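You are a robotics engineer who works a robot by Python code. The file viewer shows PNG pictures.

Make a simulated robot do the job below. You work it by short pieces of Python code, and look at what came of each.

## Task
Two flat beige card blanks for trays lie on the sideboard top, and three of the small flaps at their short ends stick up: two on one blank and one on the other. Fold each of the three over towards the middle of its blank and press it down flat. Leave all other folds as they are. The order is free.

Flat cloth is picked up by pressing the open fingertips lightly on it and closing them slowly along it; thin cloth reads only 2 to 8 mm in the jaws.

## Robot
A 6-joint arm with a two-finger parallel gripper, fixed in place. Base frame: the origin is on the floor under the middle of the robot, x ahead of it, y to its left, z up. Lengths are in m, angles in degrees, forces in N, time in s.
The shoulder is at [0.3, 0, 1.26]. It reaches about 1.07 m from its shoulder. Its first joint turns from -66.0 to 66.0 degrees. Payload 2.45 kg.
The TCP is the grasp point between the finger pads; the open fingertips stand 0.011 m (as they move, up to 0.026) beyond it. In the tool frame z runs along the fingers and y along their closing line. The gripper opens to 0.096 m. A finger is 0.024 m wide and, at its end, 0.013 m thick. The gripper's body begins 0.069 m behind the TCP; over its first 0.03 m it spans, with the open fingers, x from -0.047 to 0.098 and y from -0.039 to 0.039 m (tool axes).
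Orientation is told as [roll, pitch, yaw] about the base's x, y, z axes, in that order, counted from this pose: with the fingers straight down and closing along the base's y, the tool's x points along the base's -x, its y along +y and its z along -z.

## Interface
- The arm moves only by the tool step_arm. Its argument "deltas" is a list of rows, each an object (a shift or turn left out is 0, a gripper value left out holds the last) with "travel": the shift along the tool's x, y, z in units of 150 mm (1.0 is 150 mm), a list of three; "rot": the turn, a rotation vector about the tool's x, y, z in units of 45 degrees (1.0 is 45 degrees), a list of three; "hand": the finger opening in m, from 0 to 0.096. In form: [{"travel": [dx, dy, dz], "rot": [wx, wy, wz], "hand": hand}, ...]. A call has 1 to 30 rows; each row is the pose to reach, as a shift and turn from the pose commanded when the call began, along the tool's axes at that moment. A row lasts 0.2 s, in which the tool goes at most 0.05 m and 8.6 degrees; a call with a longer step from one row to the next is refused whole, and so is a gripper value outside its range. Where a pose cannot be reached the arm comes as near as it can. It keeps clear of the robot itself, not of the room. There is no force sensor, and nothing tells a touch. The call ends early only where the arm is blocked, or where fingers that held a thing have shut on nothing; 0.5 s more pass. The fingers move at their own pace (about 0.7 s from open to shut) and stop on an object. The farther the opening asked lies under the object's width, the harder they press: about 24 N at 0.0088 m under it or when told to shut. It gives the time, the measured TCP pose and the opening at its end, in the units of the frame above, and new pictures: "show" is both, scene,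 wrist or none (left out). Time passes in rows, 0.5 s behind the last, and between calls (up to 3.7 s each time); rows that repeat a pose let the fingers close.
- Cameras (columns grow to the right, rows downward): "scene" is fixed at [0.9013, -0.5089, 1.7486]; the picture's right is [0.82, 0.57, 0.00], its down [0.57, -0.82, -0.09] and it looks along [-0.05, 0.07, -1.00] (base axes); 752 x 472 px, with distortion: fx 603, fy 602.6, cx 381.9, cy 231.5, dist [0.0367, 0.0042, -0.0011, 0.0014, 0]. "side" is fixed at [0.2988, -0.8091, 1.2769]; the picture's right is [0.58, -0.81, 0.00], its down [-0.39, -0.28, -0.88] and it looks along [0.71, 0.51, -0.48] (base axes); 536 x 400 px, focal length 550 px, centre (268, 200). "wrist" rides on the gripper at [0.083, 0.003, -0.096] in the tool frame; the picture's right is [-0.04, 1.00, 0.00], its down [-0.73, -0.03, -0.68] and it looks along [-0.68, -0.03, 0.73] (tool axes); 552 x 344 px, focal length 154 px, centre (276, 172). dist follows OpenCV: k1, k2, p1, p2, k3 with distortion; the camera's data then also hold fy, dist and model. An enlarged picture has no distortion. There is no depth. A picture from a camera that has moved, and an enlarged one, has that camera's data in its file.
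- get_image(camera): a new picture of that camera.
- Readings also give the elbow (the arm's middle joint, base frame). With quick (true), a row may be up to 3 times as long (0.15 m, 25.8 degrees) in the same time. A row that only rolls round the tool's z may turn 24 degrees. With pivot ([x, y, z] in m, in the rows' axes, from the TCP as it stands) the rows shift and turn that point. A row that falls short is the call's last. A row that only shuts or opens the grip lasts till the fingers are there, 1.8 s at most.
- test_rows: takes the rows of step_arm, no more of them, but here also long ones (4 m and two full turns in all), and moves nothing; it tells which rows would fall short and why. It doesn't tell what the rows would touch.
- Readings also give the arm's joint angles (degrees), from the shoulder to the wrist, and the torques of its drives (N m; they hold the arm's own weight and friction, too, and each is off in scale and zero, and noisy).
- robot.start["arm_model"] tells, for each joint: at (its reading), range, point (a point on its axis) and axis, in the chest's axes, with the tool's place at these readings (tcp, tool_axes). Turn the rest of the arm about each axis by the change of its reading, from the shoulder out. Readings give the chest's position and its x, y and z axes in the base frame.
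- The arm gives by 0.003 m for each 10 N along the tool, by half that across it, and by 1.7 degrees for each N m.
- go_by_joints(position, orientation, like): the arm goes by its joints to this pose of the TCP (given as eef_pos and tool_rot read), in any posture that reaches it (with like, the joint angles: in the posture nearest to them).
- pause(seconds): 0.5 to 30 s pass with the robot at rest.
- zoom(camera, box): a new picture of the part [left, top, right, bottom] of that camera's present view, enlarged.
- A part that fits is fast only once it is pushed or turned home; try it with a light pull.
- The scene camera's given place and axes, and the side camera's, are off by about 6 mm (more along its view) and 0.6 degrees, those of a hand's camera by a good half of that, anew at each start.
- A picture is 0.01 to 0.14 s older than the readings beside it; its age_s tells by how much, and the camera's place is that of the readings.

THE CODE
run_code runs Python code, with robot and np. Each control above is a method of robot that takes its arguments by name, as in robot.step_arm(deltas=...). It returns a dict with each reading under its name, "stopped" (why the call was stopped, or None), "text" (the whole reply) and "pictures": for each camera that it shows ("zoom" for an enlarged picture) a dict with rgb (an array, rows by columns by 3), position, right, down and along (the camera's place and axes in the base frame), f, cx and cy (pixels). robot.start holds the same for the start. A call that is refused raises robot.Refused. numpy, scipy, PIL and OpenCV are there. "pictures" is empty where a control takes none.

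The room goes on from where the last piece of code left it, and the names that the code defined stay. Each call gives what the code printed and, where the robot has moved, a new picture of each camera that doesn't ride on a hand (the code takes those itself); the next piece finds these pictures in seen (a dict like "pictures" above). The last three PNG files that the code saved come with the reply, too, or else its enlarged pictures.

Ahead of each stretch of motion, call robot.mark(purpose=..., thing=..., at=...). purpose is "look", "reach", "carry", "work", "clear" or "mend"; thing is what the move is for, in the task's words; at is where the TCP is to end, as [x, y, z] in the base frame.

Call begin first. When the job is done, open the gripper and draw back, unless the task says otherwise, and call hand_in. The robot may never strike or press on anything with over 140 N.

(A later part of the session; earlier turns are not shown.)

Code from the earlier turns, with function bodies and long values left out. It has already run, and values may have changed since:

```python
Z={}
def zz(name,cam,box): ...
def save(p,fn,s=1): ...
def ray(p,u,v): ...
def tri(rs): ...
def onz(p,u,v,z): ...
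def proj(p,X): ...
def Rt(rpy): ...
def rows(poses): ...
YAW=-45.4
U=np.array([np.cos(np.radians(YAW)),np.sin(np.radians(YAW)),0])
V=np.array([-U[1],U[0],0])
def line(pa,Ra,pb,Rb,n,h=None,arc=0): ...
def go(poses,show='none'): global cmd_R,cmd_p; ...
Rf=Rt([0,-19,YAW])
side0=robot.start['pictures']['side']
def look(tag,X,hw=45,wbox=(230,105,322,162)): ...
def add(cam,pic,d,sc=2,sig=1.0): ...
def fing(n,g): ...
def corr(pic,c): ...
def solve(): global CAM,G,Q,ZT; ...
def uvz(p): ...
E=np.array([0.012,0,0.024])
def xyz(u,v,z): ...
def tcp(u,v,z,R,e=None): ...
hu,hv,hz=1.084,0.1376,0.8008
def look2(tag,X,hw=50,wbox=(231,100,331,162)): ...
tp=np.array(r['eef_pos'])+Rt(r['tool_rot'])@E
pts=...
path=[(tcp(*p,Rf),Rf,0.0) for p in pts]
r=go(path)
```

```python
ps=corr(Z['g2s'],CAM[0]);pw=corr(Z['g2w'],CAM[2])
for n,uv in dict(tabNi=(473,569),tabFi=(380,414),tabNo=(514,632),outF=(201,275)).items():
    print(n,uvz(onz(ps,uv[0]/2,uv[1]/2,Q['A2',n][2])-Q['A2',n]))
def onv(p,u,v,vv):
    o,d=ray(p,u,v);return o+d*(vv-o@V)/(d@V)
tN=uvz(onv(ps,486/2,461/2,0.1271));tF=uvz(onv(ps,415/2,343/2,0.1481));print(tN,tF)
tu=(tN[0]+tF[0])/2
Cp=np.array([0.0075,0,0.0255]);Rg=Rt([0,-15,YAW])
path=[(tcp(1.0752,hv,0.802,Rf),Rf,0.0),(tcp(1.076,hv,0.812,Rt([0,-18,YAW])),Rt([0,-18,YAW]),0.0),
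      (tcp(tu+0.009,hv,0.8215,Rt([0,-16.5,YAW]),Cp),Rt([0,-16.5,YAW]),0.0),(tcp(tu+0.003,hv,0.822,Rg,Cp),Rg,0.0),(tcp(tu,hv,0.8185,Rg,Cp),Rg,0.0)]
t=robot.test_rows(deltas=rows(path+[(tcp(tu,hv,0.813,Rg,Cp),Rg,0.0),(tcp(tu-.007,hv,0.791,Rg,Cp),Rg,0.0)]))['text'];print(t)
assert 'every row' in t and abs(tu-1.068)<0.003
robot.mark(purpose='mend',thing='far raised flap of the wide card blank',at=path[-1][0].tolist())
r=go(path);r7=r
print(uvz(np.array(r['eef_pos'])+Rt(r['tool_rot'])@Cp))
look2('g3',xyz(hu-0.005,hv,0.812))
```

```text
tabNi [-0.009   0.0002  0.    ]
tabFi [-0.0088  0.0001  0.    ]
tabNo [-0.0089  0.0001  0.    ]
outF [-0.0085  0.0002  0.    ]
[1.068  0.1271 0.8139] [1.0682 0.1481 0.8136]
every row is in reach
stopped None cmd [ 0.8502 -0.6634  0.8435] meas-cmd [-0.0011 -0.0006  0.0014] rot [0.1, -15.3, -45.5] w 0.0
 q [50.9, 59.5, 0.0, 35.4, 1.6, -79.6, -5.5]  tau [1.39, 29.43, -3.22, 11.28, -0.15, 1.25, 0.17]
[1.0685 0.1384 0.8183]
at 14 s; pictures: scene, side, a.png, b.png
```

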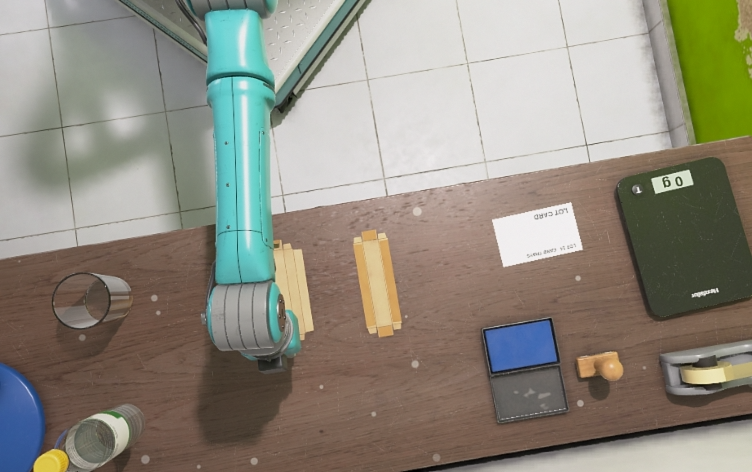

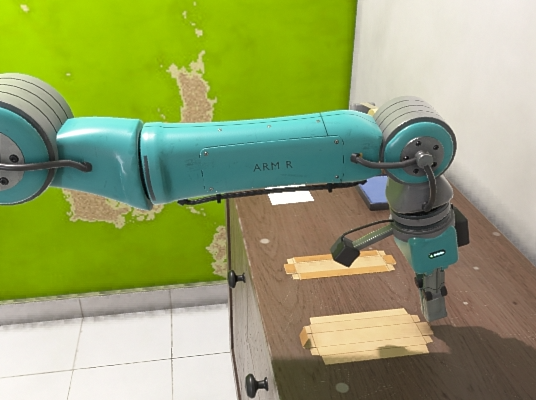

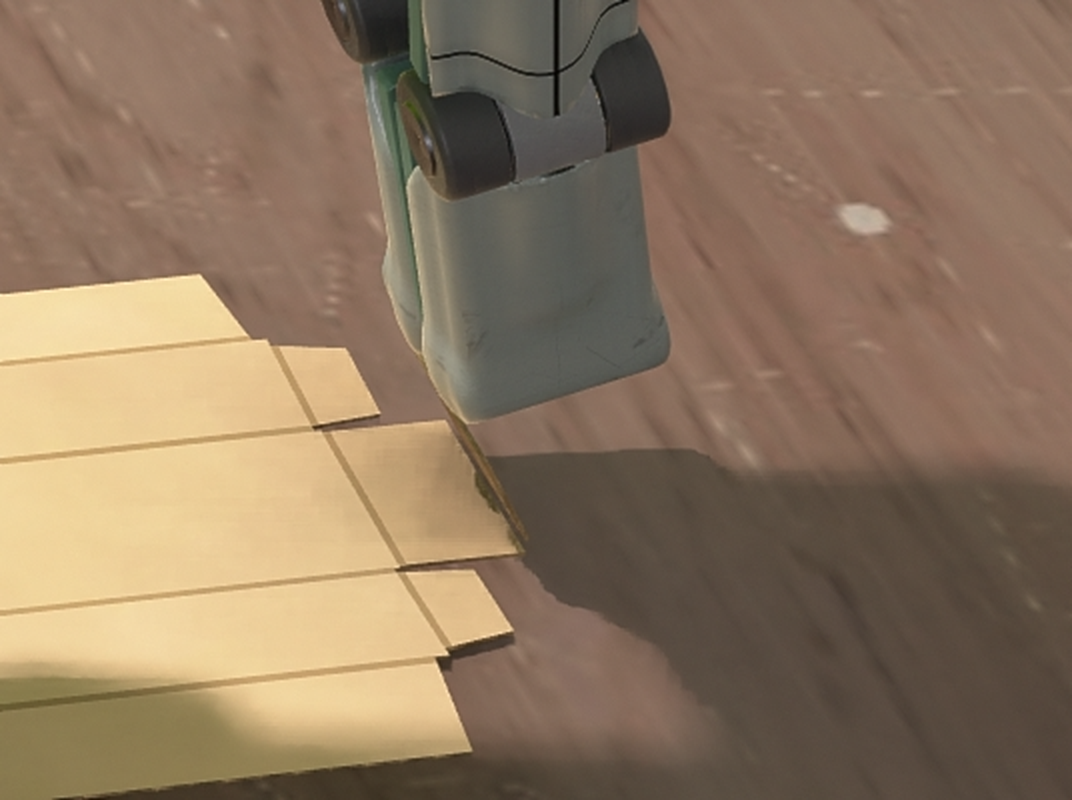

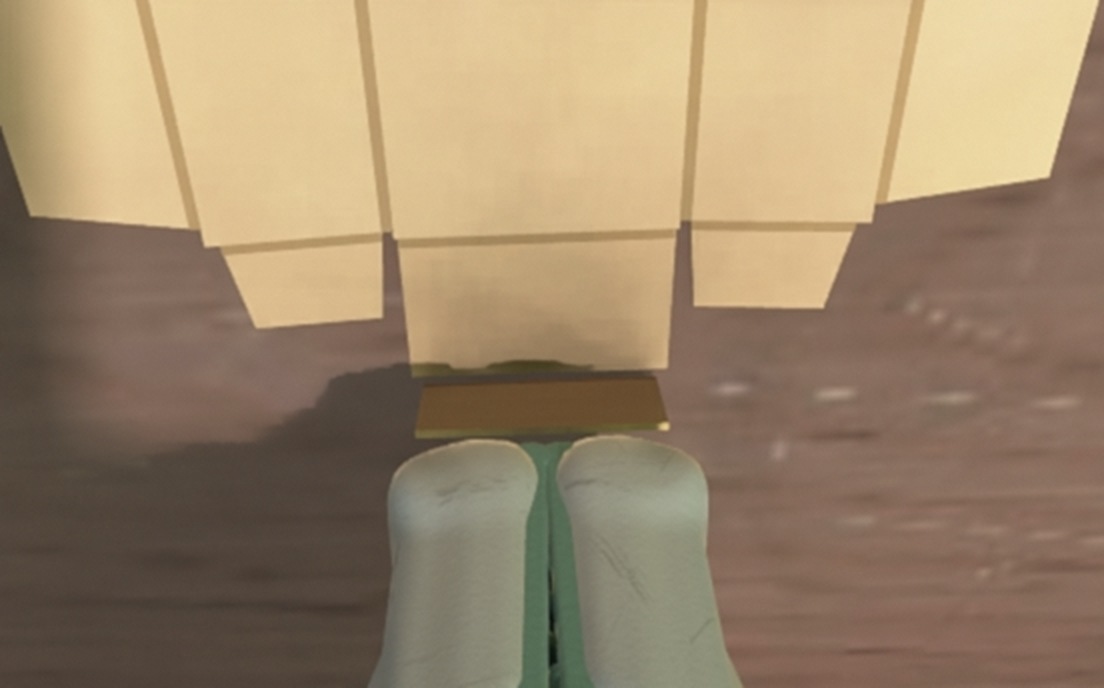

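```python
hu=1.075;L=0.0148;hz=0.801
pts=[(tu-0.0003,hv,0.814)]+[(hu-L*np.cos(np.radians(a))-0.0003,hv,hz+L*np.sin(np.radians(a))-0.0005) for a in (52,40,27,14)]
path=[(tcp(*p,Rg,Cp),Rg,0.0) for p in pts]
print(np.array(pts))
robot.mark(purpose='work',thing='far raised flap of the wide card blank',at=path[-1][0].tolist())
r=go(path);r8=r
print(uvz(np.array(r['eef_pos'])+Rt(r['tool_rot'])@Cp))
look2('g4',xyz(1.079,hv,0.812))
```

```text
[[1.0678 0.1376 0.814 ]
 [1.0656 0.1376 0.8122]
 [1.0634 0.1376 0.81  ]
 [1.0615 0.1376 0.8072]
 [1.0603 0.1376 0.8041]]
stopped None cmd [ 0.8447 -0.6578  0.8291] meas-cmd [-0.0025 -0.0012  0.0013] rot [0.1, -15.3, -45.5] w 0.0
 q [51.0, 57.3, 0.0, 37.5, 1.6, -79.6, -5.6]  tau [1.85, 30.36, -3.37, 11.53, 0.07, 1.46, 0.03]
[1.0601 0.137  0.8038]
at 15 s; pictures: scene, side, a.png, b.png
```

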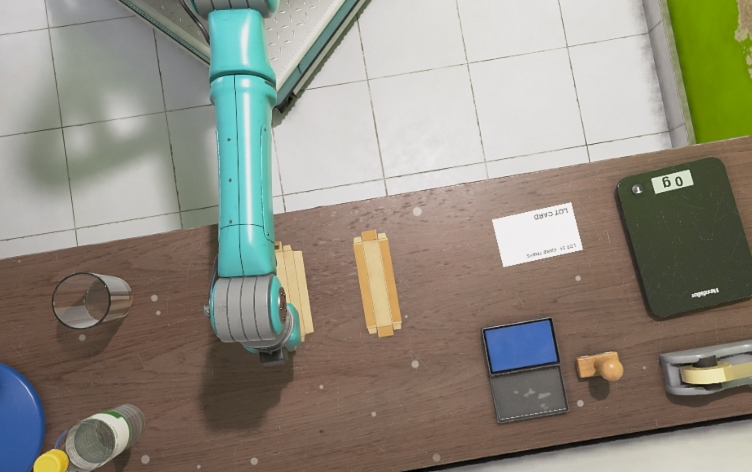

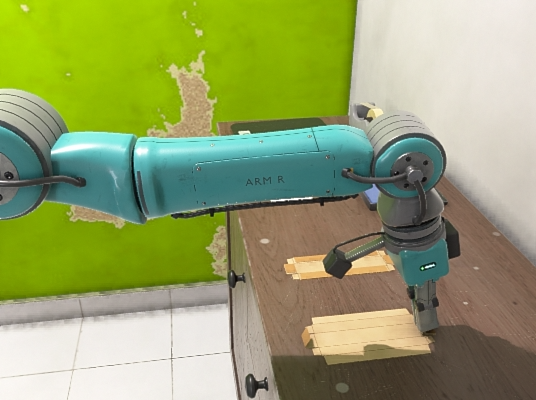

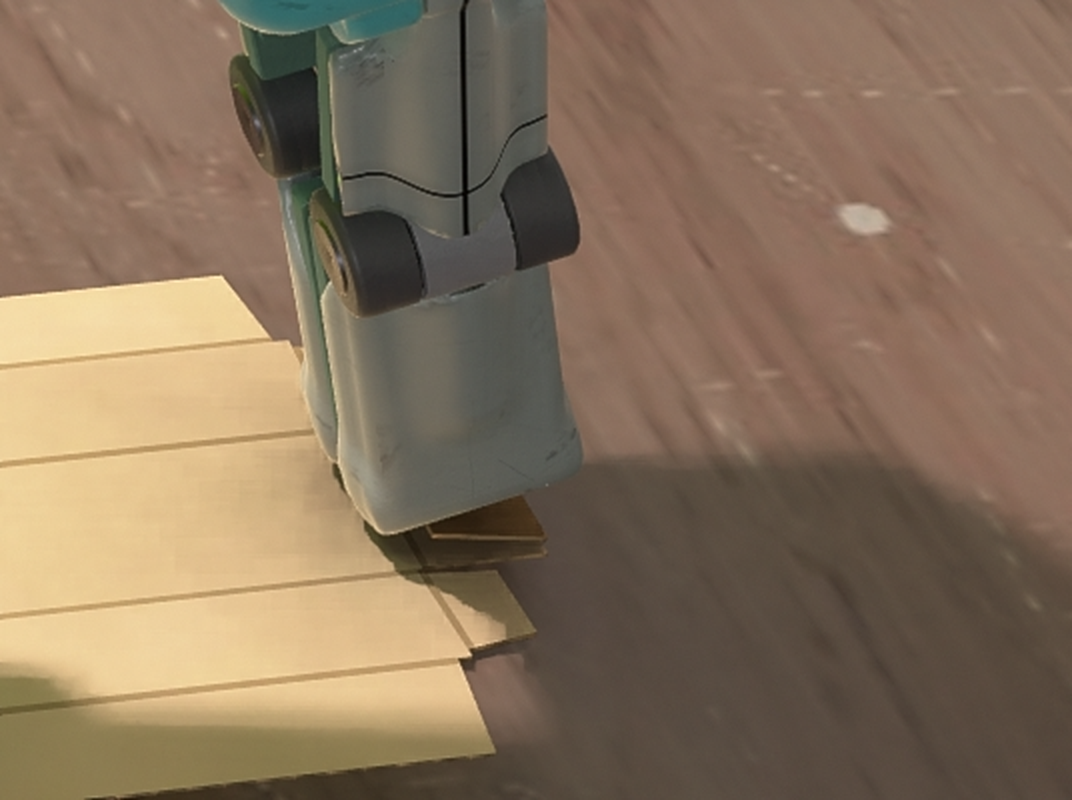

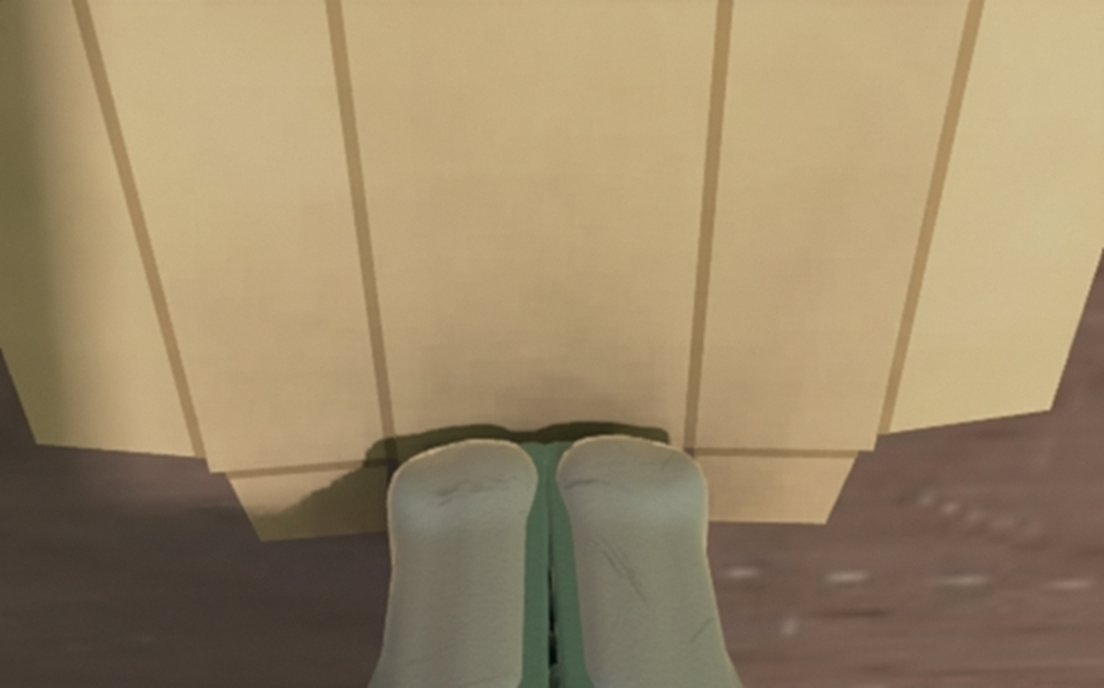

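```python
pts=[(1.0612,hv,0.8085),(1.0635,hv,0.8115)]
path=[(tcp(*p,Rg,Cp),Rg,0.0) for p in pts]
robot.mark(purpose='work',thing='far raised flap of the wide card blank',at=path[-1][0].tolist())
r=go(path);r9=r
print(uvz(np.array(r['eef_pos'])+Rt(r['tool_rot'])@Cp))
look2('g5',xyz(1.079,hv,0.812))
```

```text
stopped None cmd [ 0.847  -0.6601  0.8365] meas-cmd [-0.0028 -0.0012  0.0012] rot [0.1, -15.2, -45.5] w 0.0
 q [51.0, 58.3, 0.0, 36.6, 1.6, -79.7, -5.6]  tau [1.52, 30.77, -4.17, 10.72, 0.19, 1.32, 0.05]
[1.0631 0.1368 0.8111]
at 16 s; pictures: scene, side, a.png, b.png
```

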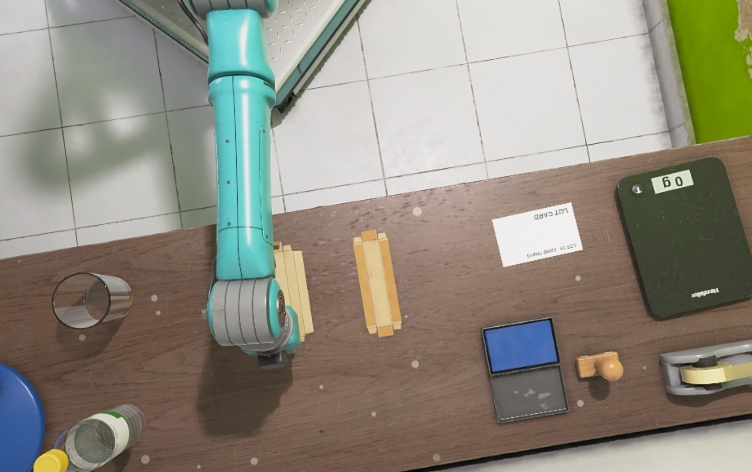

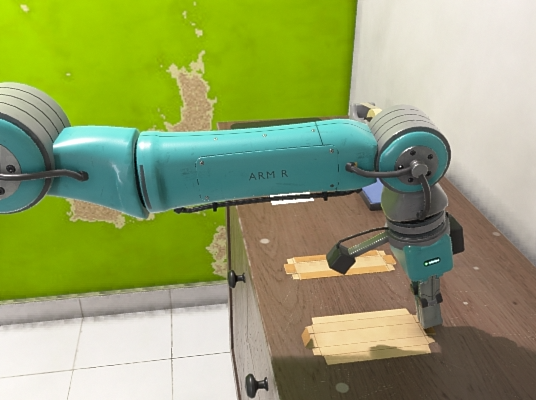

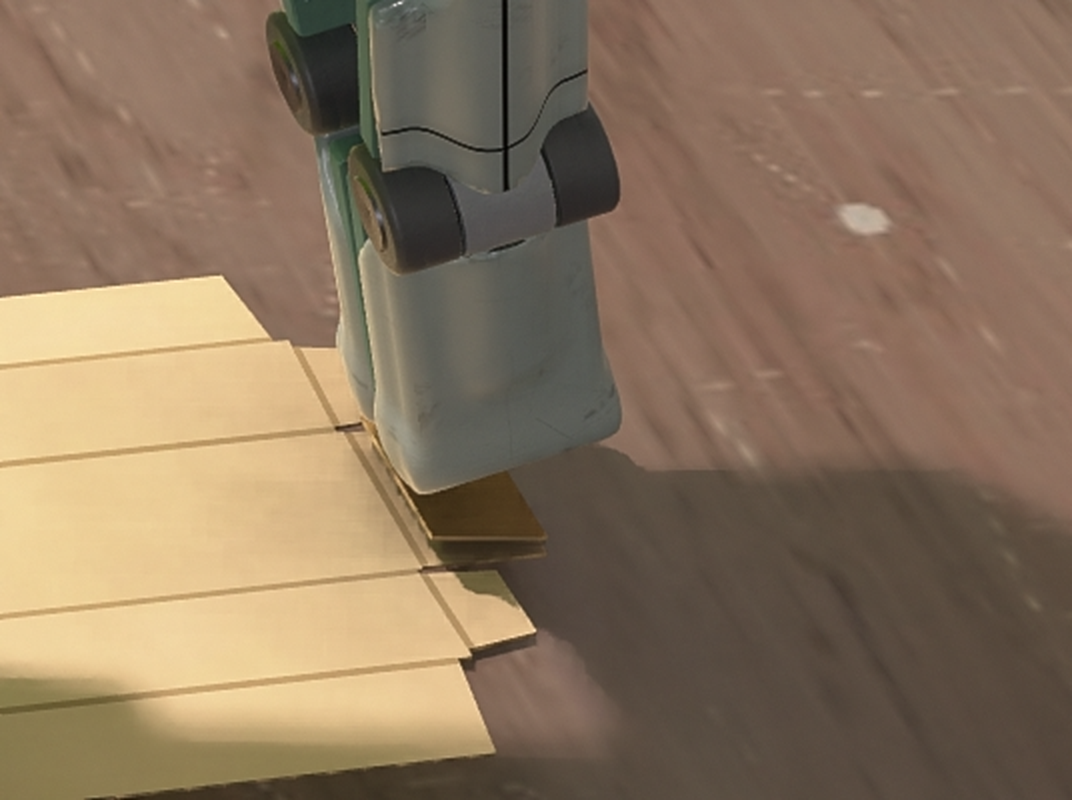

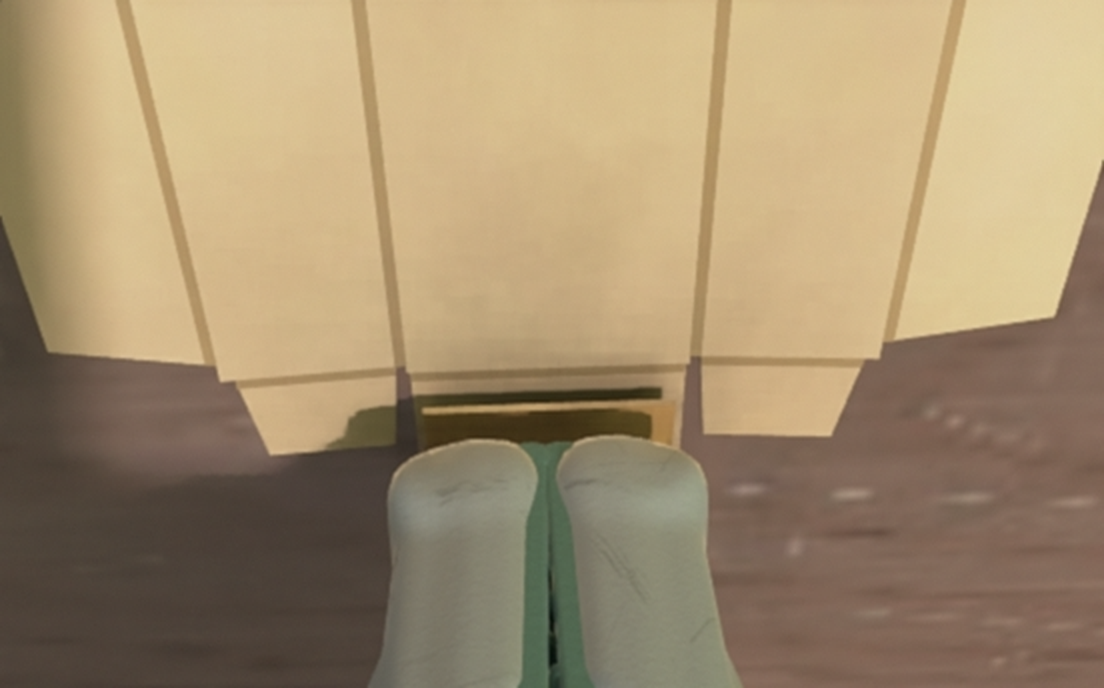

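```python
ps=corr(Z['g5s'],CAM[0])
for n,uv in dict(tabNi=(496,571),tabNo=(536,633),outF=(222,276)).items():
    print(n,uvz(onz(ps,uv[0]/2,uv[1]/2,Q['A2',n][2])-Q['A2',n]))
hu=1.0778;hv=0.137
Et=np.array([0.011,0,0.0255])
def W(u,v,z,t,e): 
    R=Rt([0,-t,YAW]);return (tcp(u,v,z,R,e),R,0.0)
path=[W(1.066,hv,0.8095,16.5,Et),W(hu-.008,hv,0.8055,18,Et),W(hu-.008,hv,0.801,18,Et),W(hu-.008,hv,0.7975,18,Et),W(hu-.0077,hv,0.7945,18,Et),W(hu-.0074,hv,0.792,18,Et),W(hu-.0074,hv,0.792,18,Et)]
t=robot.test_rows(deltas=rows(path))['text'];print(t);assert 'every row' in t
robot.mark(purpose='work',thing='far raised flap of the wide card blank',at=path[-1][0].tolist())
r=go(path);r10=r
print(uvz(np.array(r['eef_pos'])+Rt(r['tool_rot'])@Et))
look2('g6',xyz(1.079,0.1376,0.812))
zz('nA1','side',[288,308,348,353]);save(Z['nA1'],'c.png',2)
```

```text
tabNi [-0.0065 -0.0005  0.    ]
tabNo [-0.0065 -0.0004  0.    ]
outF [-0.006  -0.0003  0.    ]
every row is in reach
stopped None cmd [ 0.8527 -0.6668  0.8181] meas-cmd [-0.0018 -0.0025  0.0105] rot [0.0, -18.0, -45.4] w 0.0
 q [51.1, 58.3, 0.0, 34.7, 1.9, -75.0, -5.8]  tau [0.37, 20.1, -3.48, 5.68, -0.03, 1.65, -0.16]
[1.0714 0.1359 0.8009]
at 17 s; pictures: scene, side, a.png, b.png, c.png
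```

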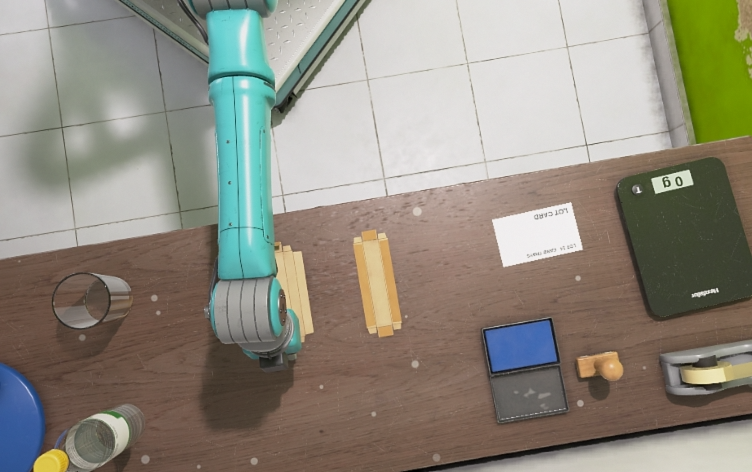

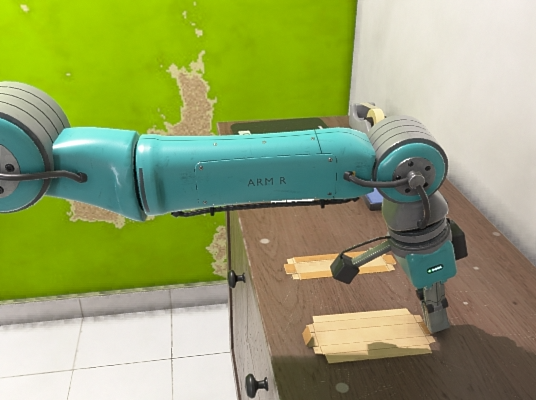

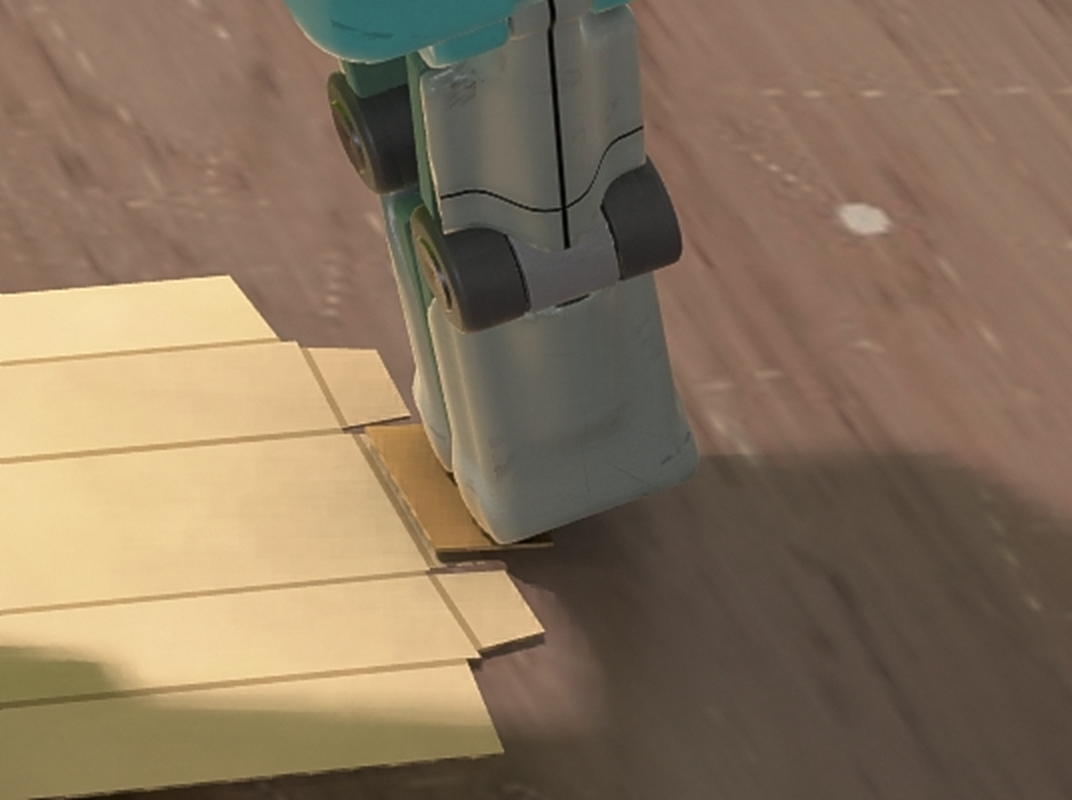

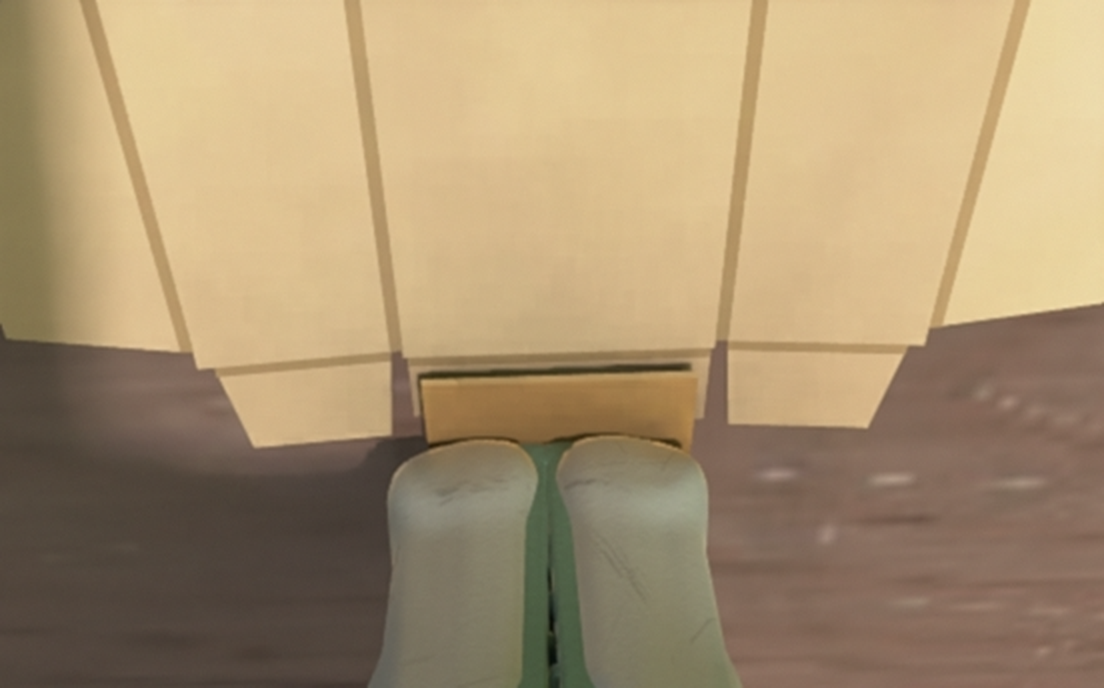

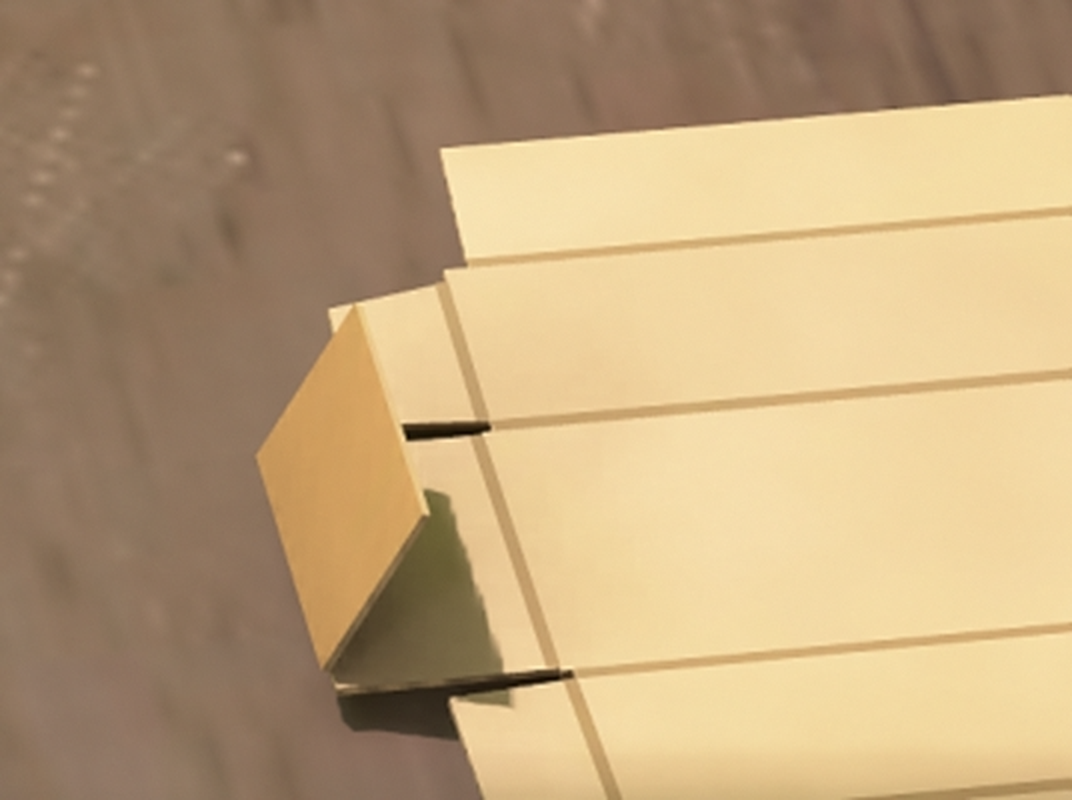

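```python
Cq=np.array([-0.0065,0,0.0255]);T=np.array([0,0,0.0255])
tu=0.9175;v1=0.1365
path=[W(1.0704,hv,0.802,18,Et),W(1.0695,hv,0.814,18,Et),W(1.070,hv,0.829,17,T),W(1.045,hv,0.834,14.5,T),W(1.012,hv,0.835,11,T),W(0.978,v1,0.834,7.5,T),W(0.948,v1,0.831,4.3,T),W(0.925,v1,0.827,1.8,T),W(0.913,v1,0.823,0.4,T),W(tu,v1,0.8185,0,Cq)]
t=robot.test_rows(deltas=rows(path+[W(tu+0.008,v1,0.791,0,Cq)]))['text'];print(t);assert 'every row' in t
robot.mark(purpose='reach',thing='near raised flap of the wide card blank',at=path[-1][0].tolist())
r=go(path);r11=r
print(uvz(np.array(r['eef_pos'])+Rt(r['tool_rot'])@Cq))
look2('k1',xyz(0.92,v1,0.812))
zz('nA2','side',[392,300,452,345]);save(Z['nA2'],'c.png',2)
tp=np.array(r['eef_pos'])+Rt(r['tool_rot'])@E
print('pred tip side',2*proj(corr(Z['k1s'],CAM[0]),tp),'wrist',2*proj(corr(Z['k1w'],CAM[2]),tp))
for n in ('topN','topF','botN','botF'): print(n,2*proj(corr(Z['k1s'],CAM[0]),Q['A1',n]-U*.0055),2*proj(corr(Z['k1w'],CAM[2]),Q['A1',n]-U*.0055))
```

```text
every row is in reach
stopped None cmd [ 0.7387 -0.5518  0.8424] meas-cmd [-0.0017 -0.0003  0.    ] rot [0.1, 0.0, -45.4] w 0.0
 q [51.8, 40.9, 0.0, 72.0, 0.2, -112.9, -6.4]  tau [1.55, 25.58, -3.5, 11.22, -0.01, 1.2, -0.18]
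[0.9171 0.1371 0.8169]
pred tip side [356.2332 379.3479] wrist [547.6191 429.1012]
topN [542.2697 462.5319] [420.9622 596.0224]
topF [500.4267 335.3016] [659.0521 587.409 ]
botN [483.5572 559.0272] [418.5557 455.0938]
botF [441.689  429.9359] [648.6662 444.352 ]
at 20 s; pictures: scene, side, a.png, b.png, c.png
```

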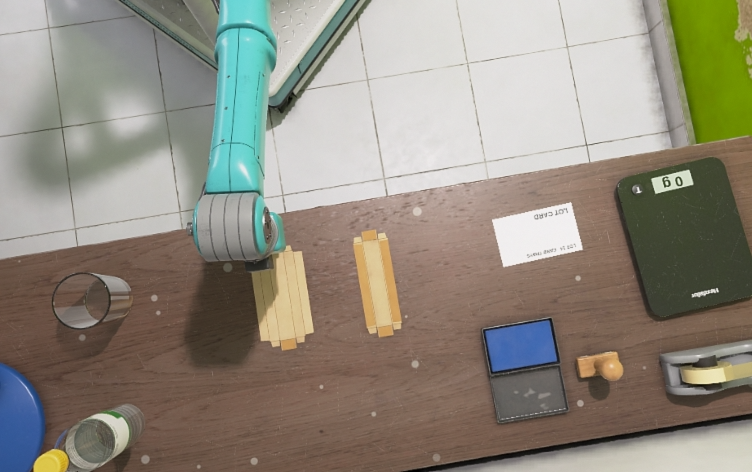

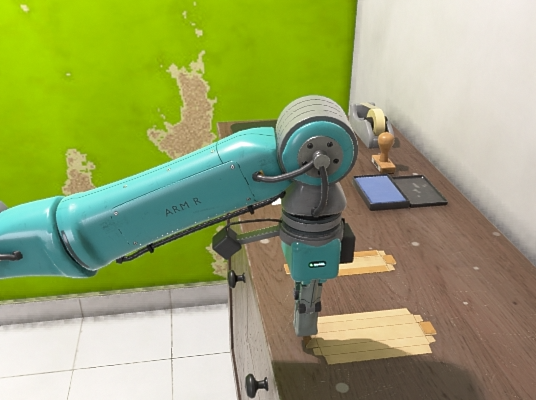

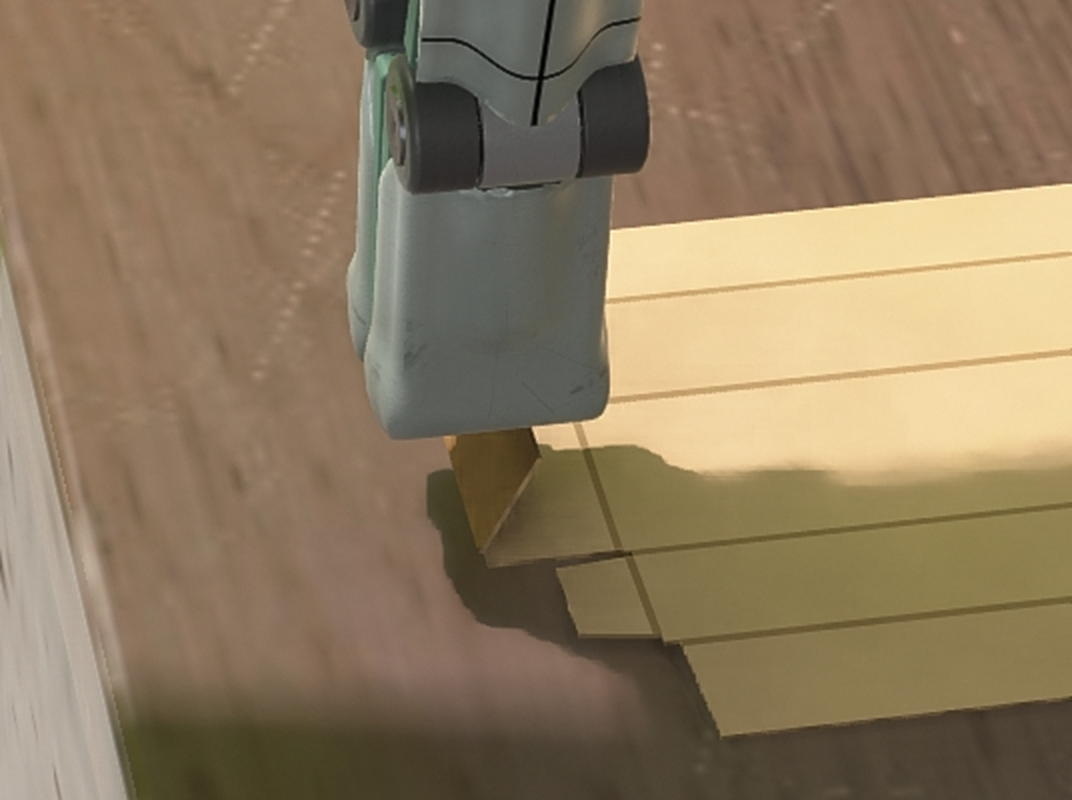

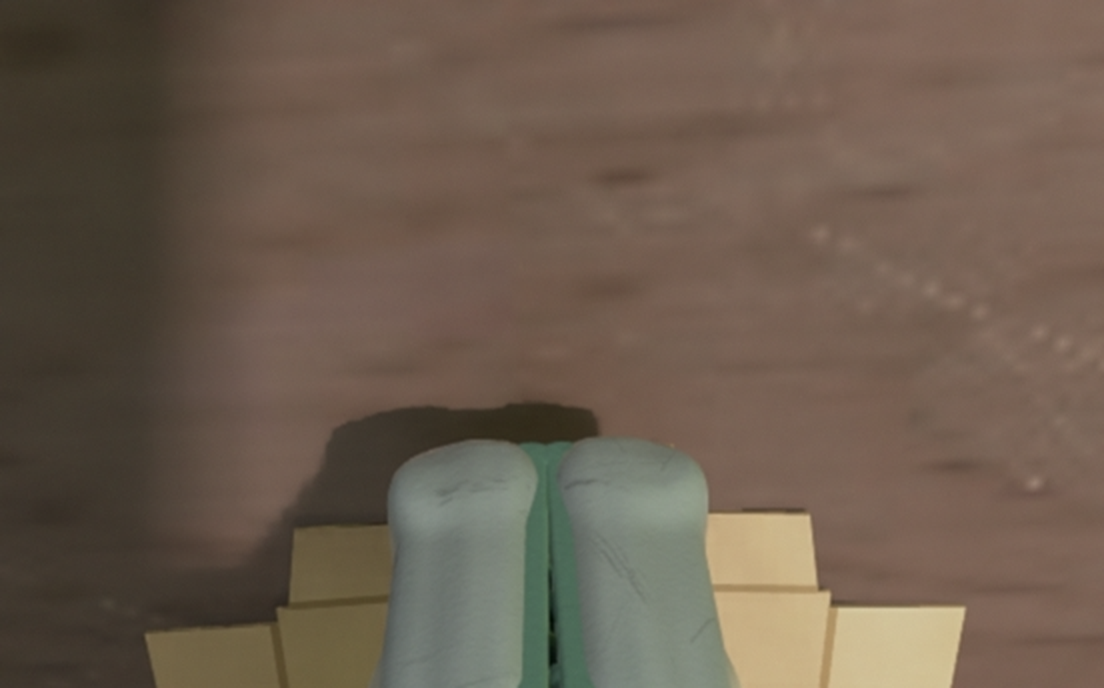

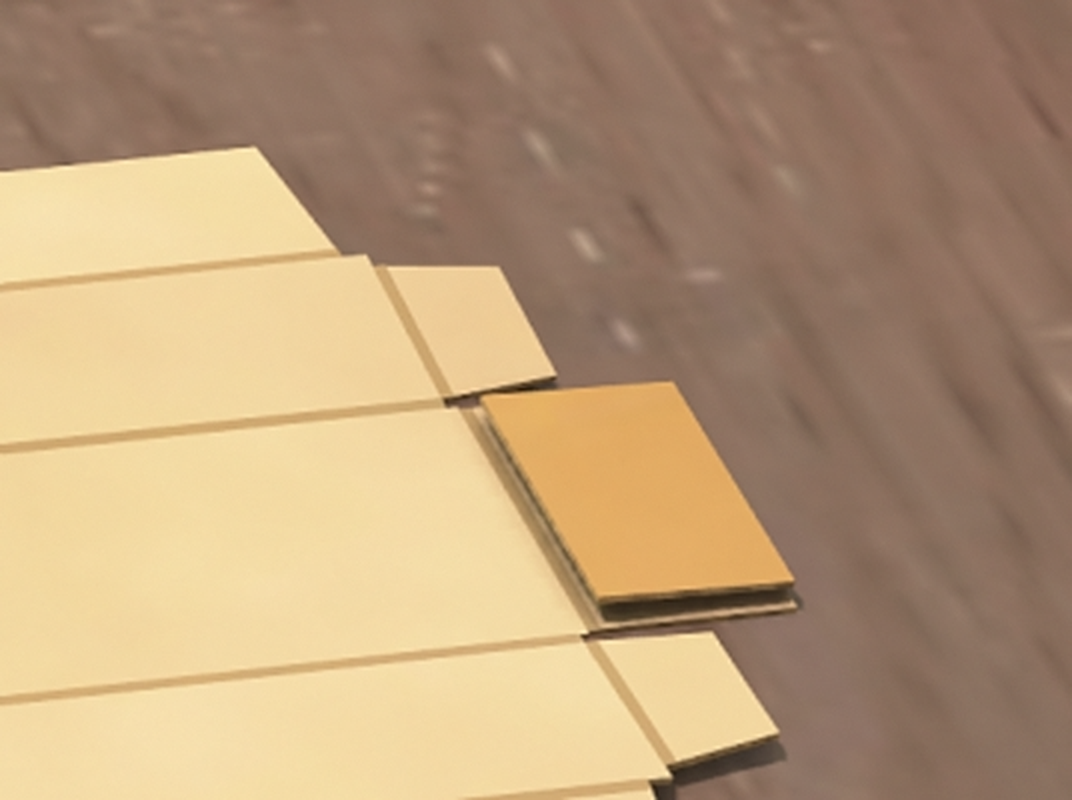

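```python
h1=0.9112
pts=[(tu+0.0008,0.814)]+[(h1+L*np.cos(np.radians(a))+0.0009,hz+L*np.sin(np.radians(a))-0.0003) for a in (53,41,28,14)]
ue=h1+L+0.0005
pts+=[(ue,0.801),(ue,0.798),(ue,0.795),(ue,0.7925),(ue,0.7925)]
path=[W(u,v1,z,0,Cq) for u,z in pts]
t=robot.test_rows(deltas=rows(path))['text'];print(t);assert 'every row' in t
robot.mark(purpose='work',thing='near raised flap of the wide card blank',at=path[-1][0].tolist())
r=go(path);r12=r
print(uvz(np.array(r['eef_pos'])+Rt(r['tool_rot'])@Cq))
look2('k2',xyz(0.92,v1,0.812))
```

```text
every row is in reach
stopped None cmd [ 0.745  -0.5582  0.8164] meas-cmd [-0.0021  0.0001  0.0098] rot [0.0, -0.1, -45.4] w 0.0
 q [51.7, 41.7, 0.0, 68.1, 0.2, -109.6, -6.3]  tau [-1.55, 16.62, -3.17, 4.62, 0.22, 2.3, 0.03]
[0.9256 0.1371 0.8007]
at 22 s; pictures: scene, side, a.png, b.png
```

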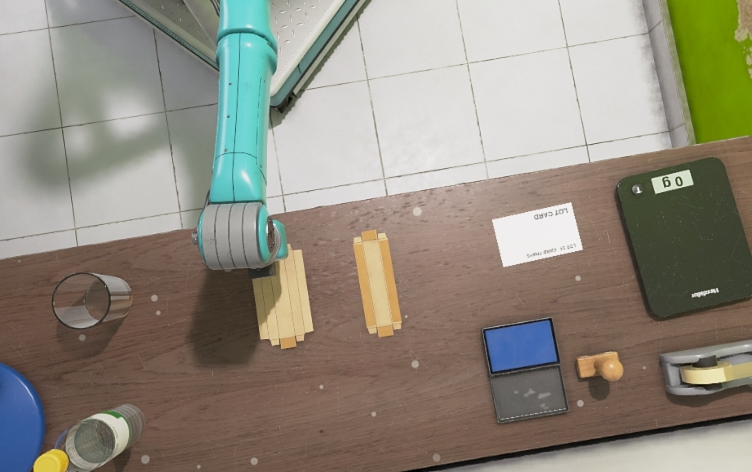

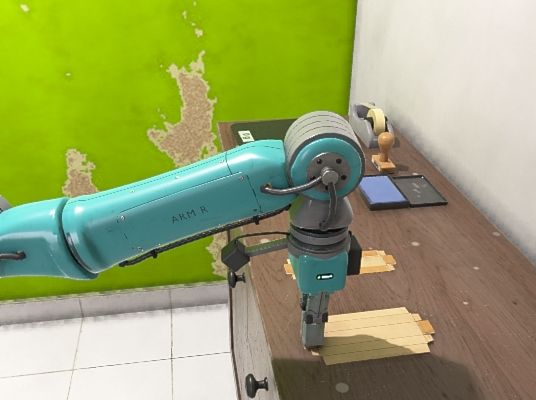

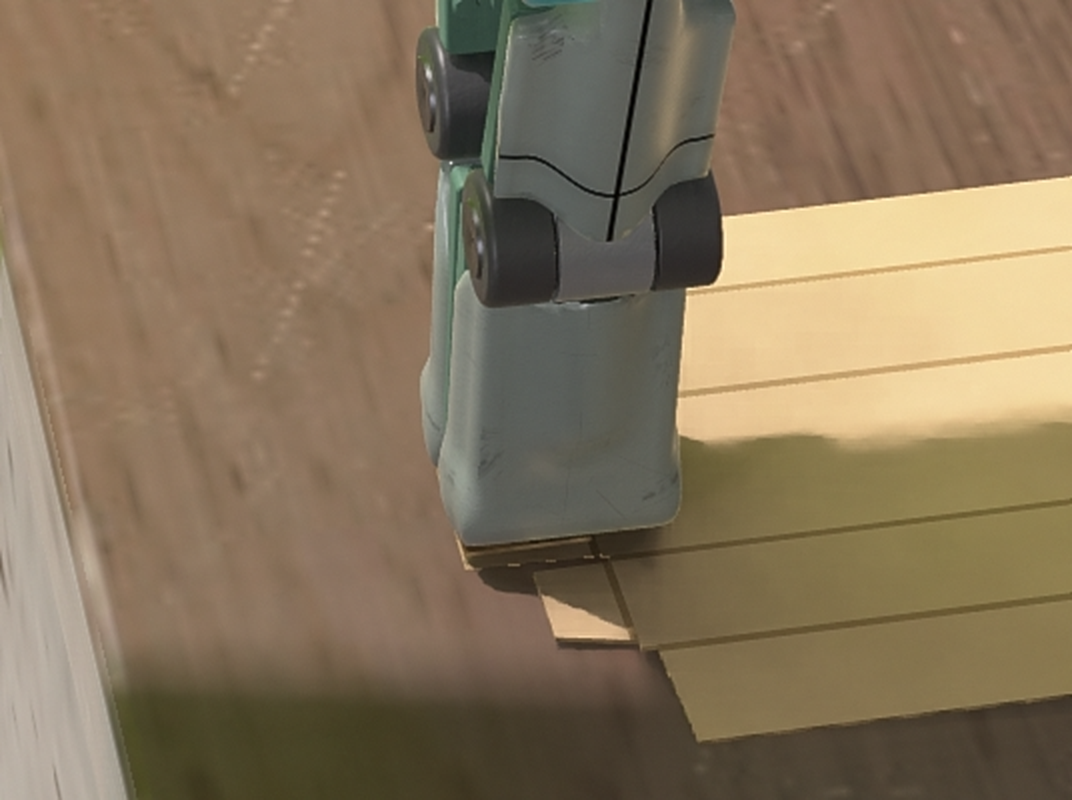

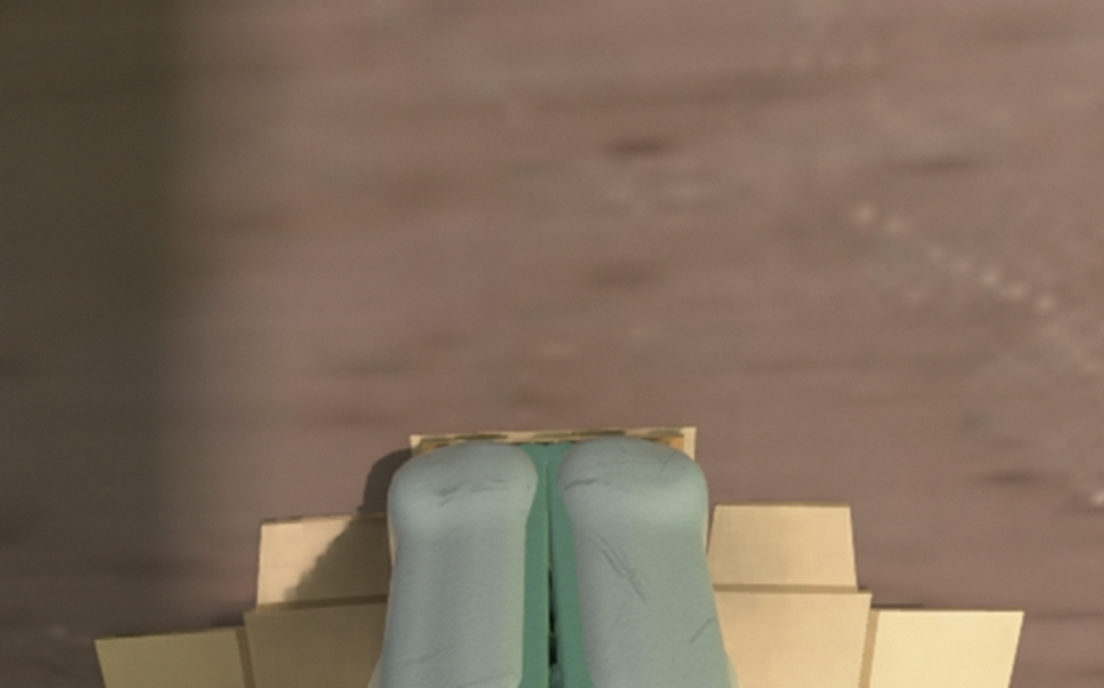

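```python
uc=ue-0.0065
pl=[(uc,0.803,0,0.0),(uc,0.816,0.5,0.0),(uc-.003,0.838,4,0.02),(uc-.010,0.865,10,0.05),(uc-.020,0.892,17,0.08),(uc-.030,0.915,23,0.096),(uc-.036,0.928,27,0.096)]
path=[W(u,v1,z,t,T)[:2]+(h,) for u,z,t,h in pl]
t=robot.test_rows(deltas=rows(path))['text'];print(t);assert 'every row' in t
robot.mark(purpose='clear',thing='card blanks',at=path[-1][0].tolist())
r=go(path);r13=r
zz('eA1','side',[288,308,348,353]); zz('eA2','side',[390,300,450,345]); zz('eB2','side',[360,238,420,283]); zz('eB1','side',[275,245,335,290])
im=np.vstack([np.hstack([Z['eA1']['rgb'],Z['eA2']['rgb']]),np.hstack([Z['eB1']['rgb'],Z['eB2']['rgb']])])
save(im,'a.png',1.5)
zz('ec','scene',[215,220,435,358]);save(Z['ec'],'b.png',2)
```

```text
every row is in reach
stopped None cmd [ 0.7116 -0.5243  0.9491] meas-cmd [-0.0021 -0.0015  0.0011] rot [-0.1, -26.9, -45.3] w 0.0959
 q [53.3, 30.1, 0.0, 105.5, 3.7, -108.8, -5.9]  tau [1.86, 20.96, -2.44, 10.17, 0.14, 1.54, -0.16]
at 24 s; pictures: scene, side, a.png, b.png
```

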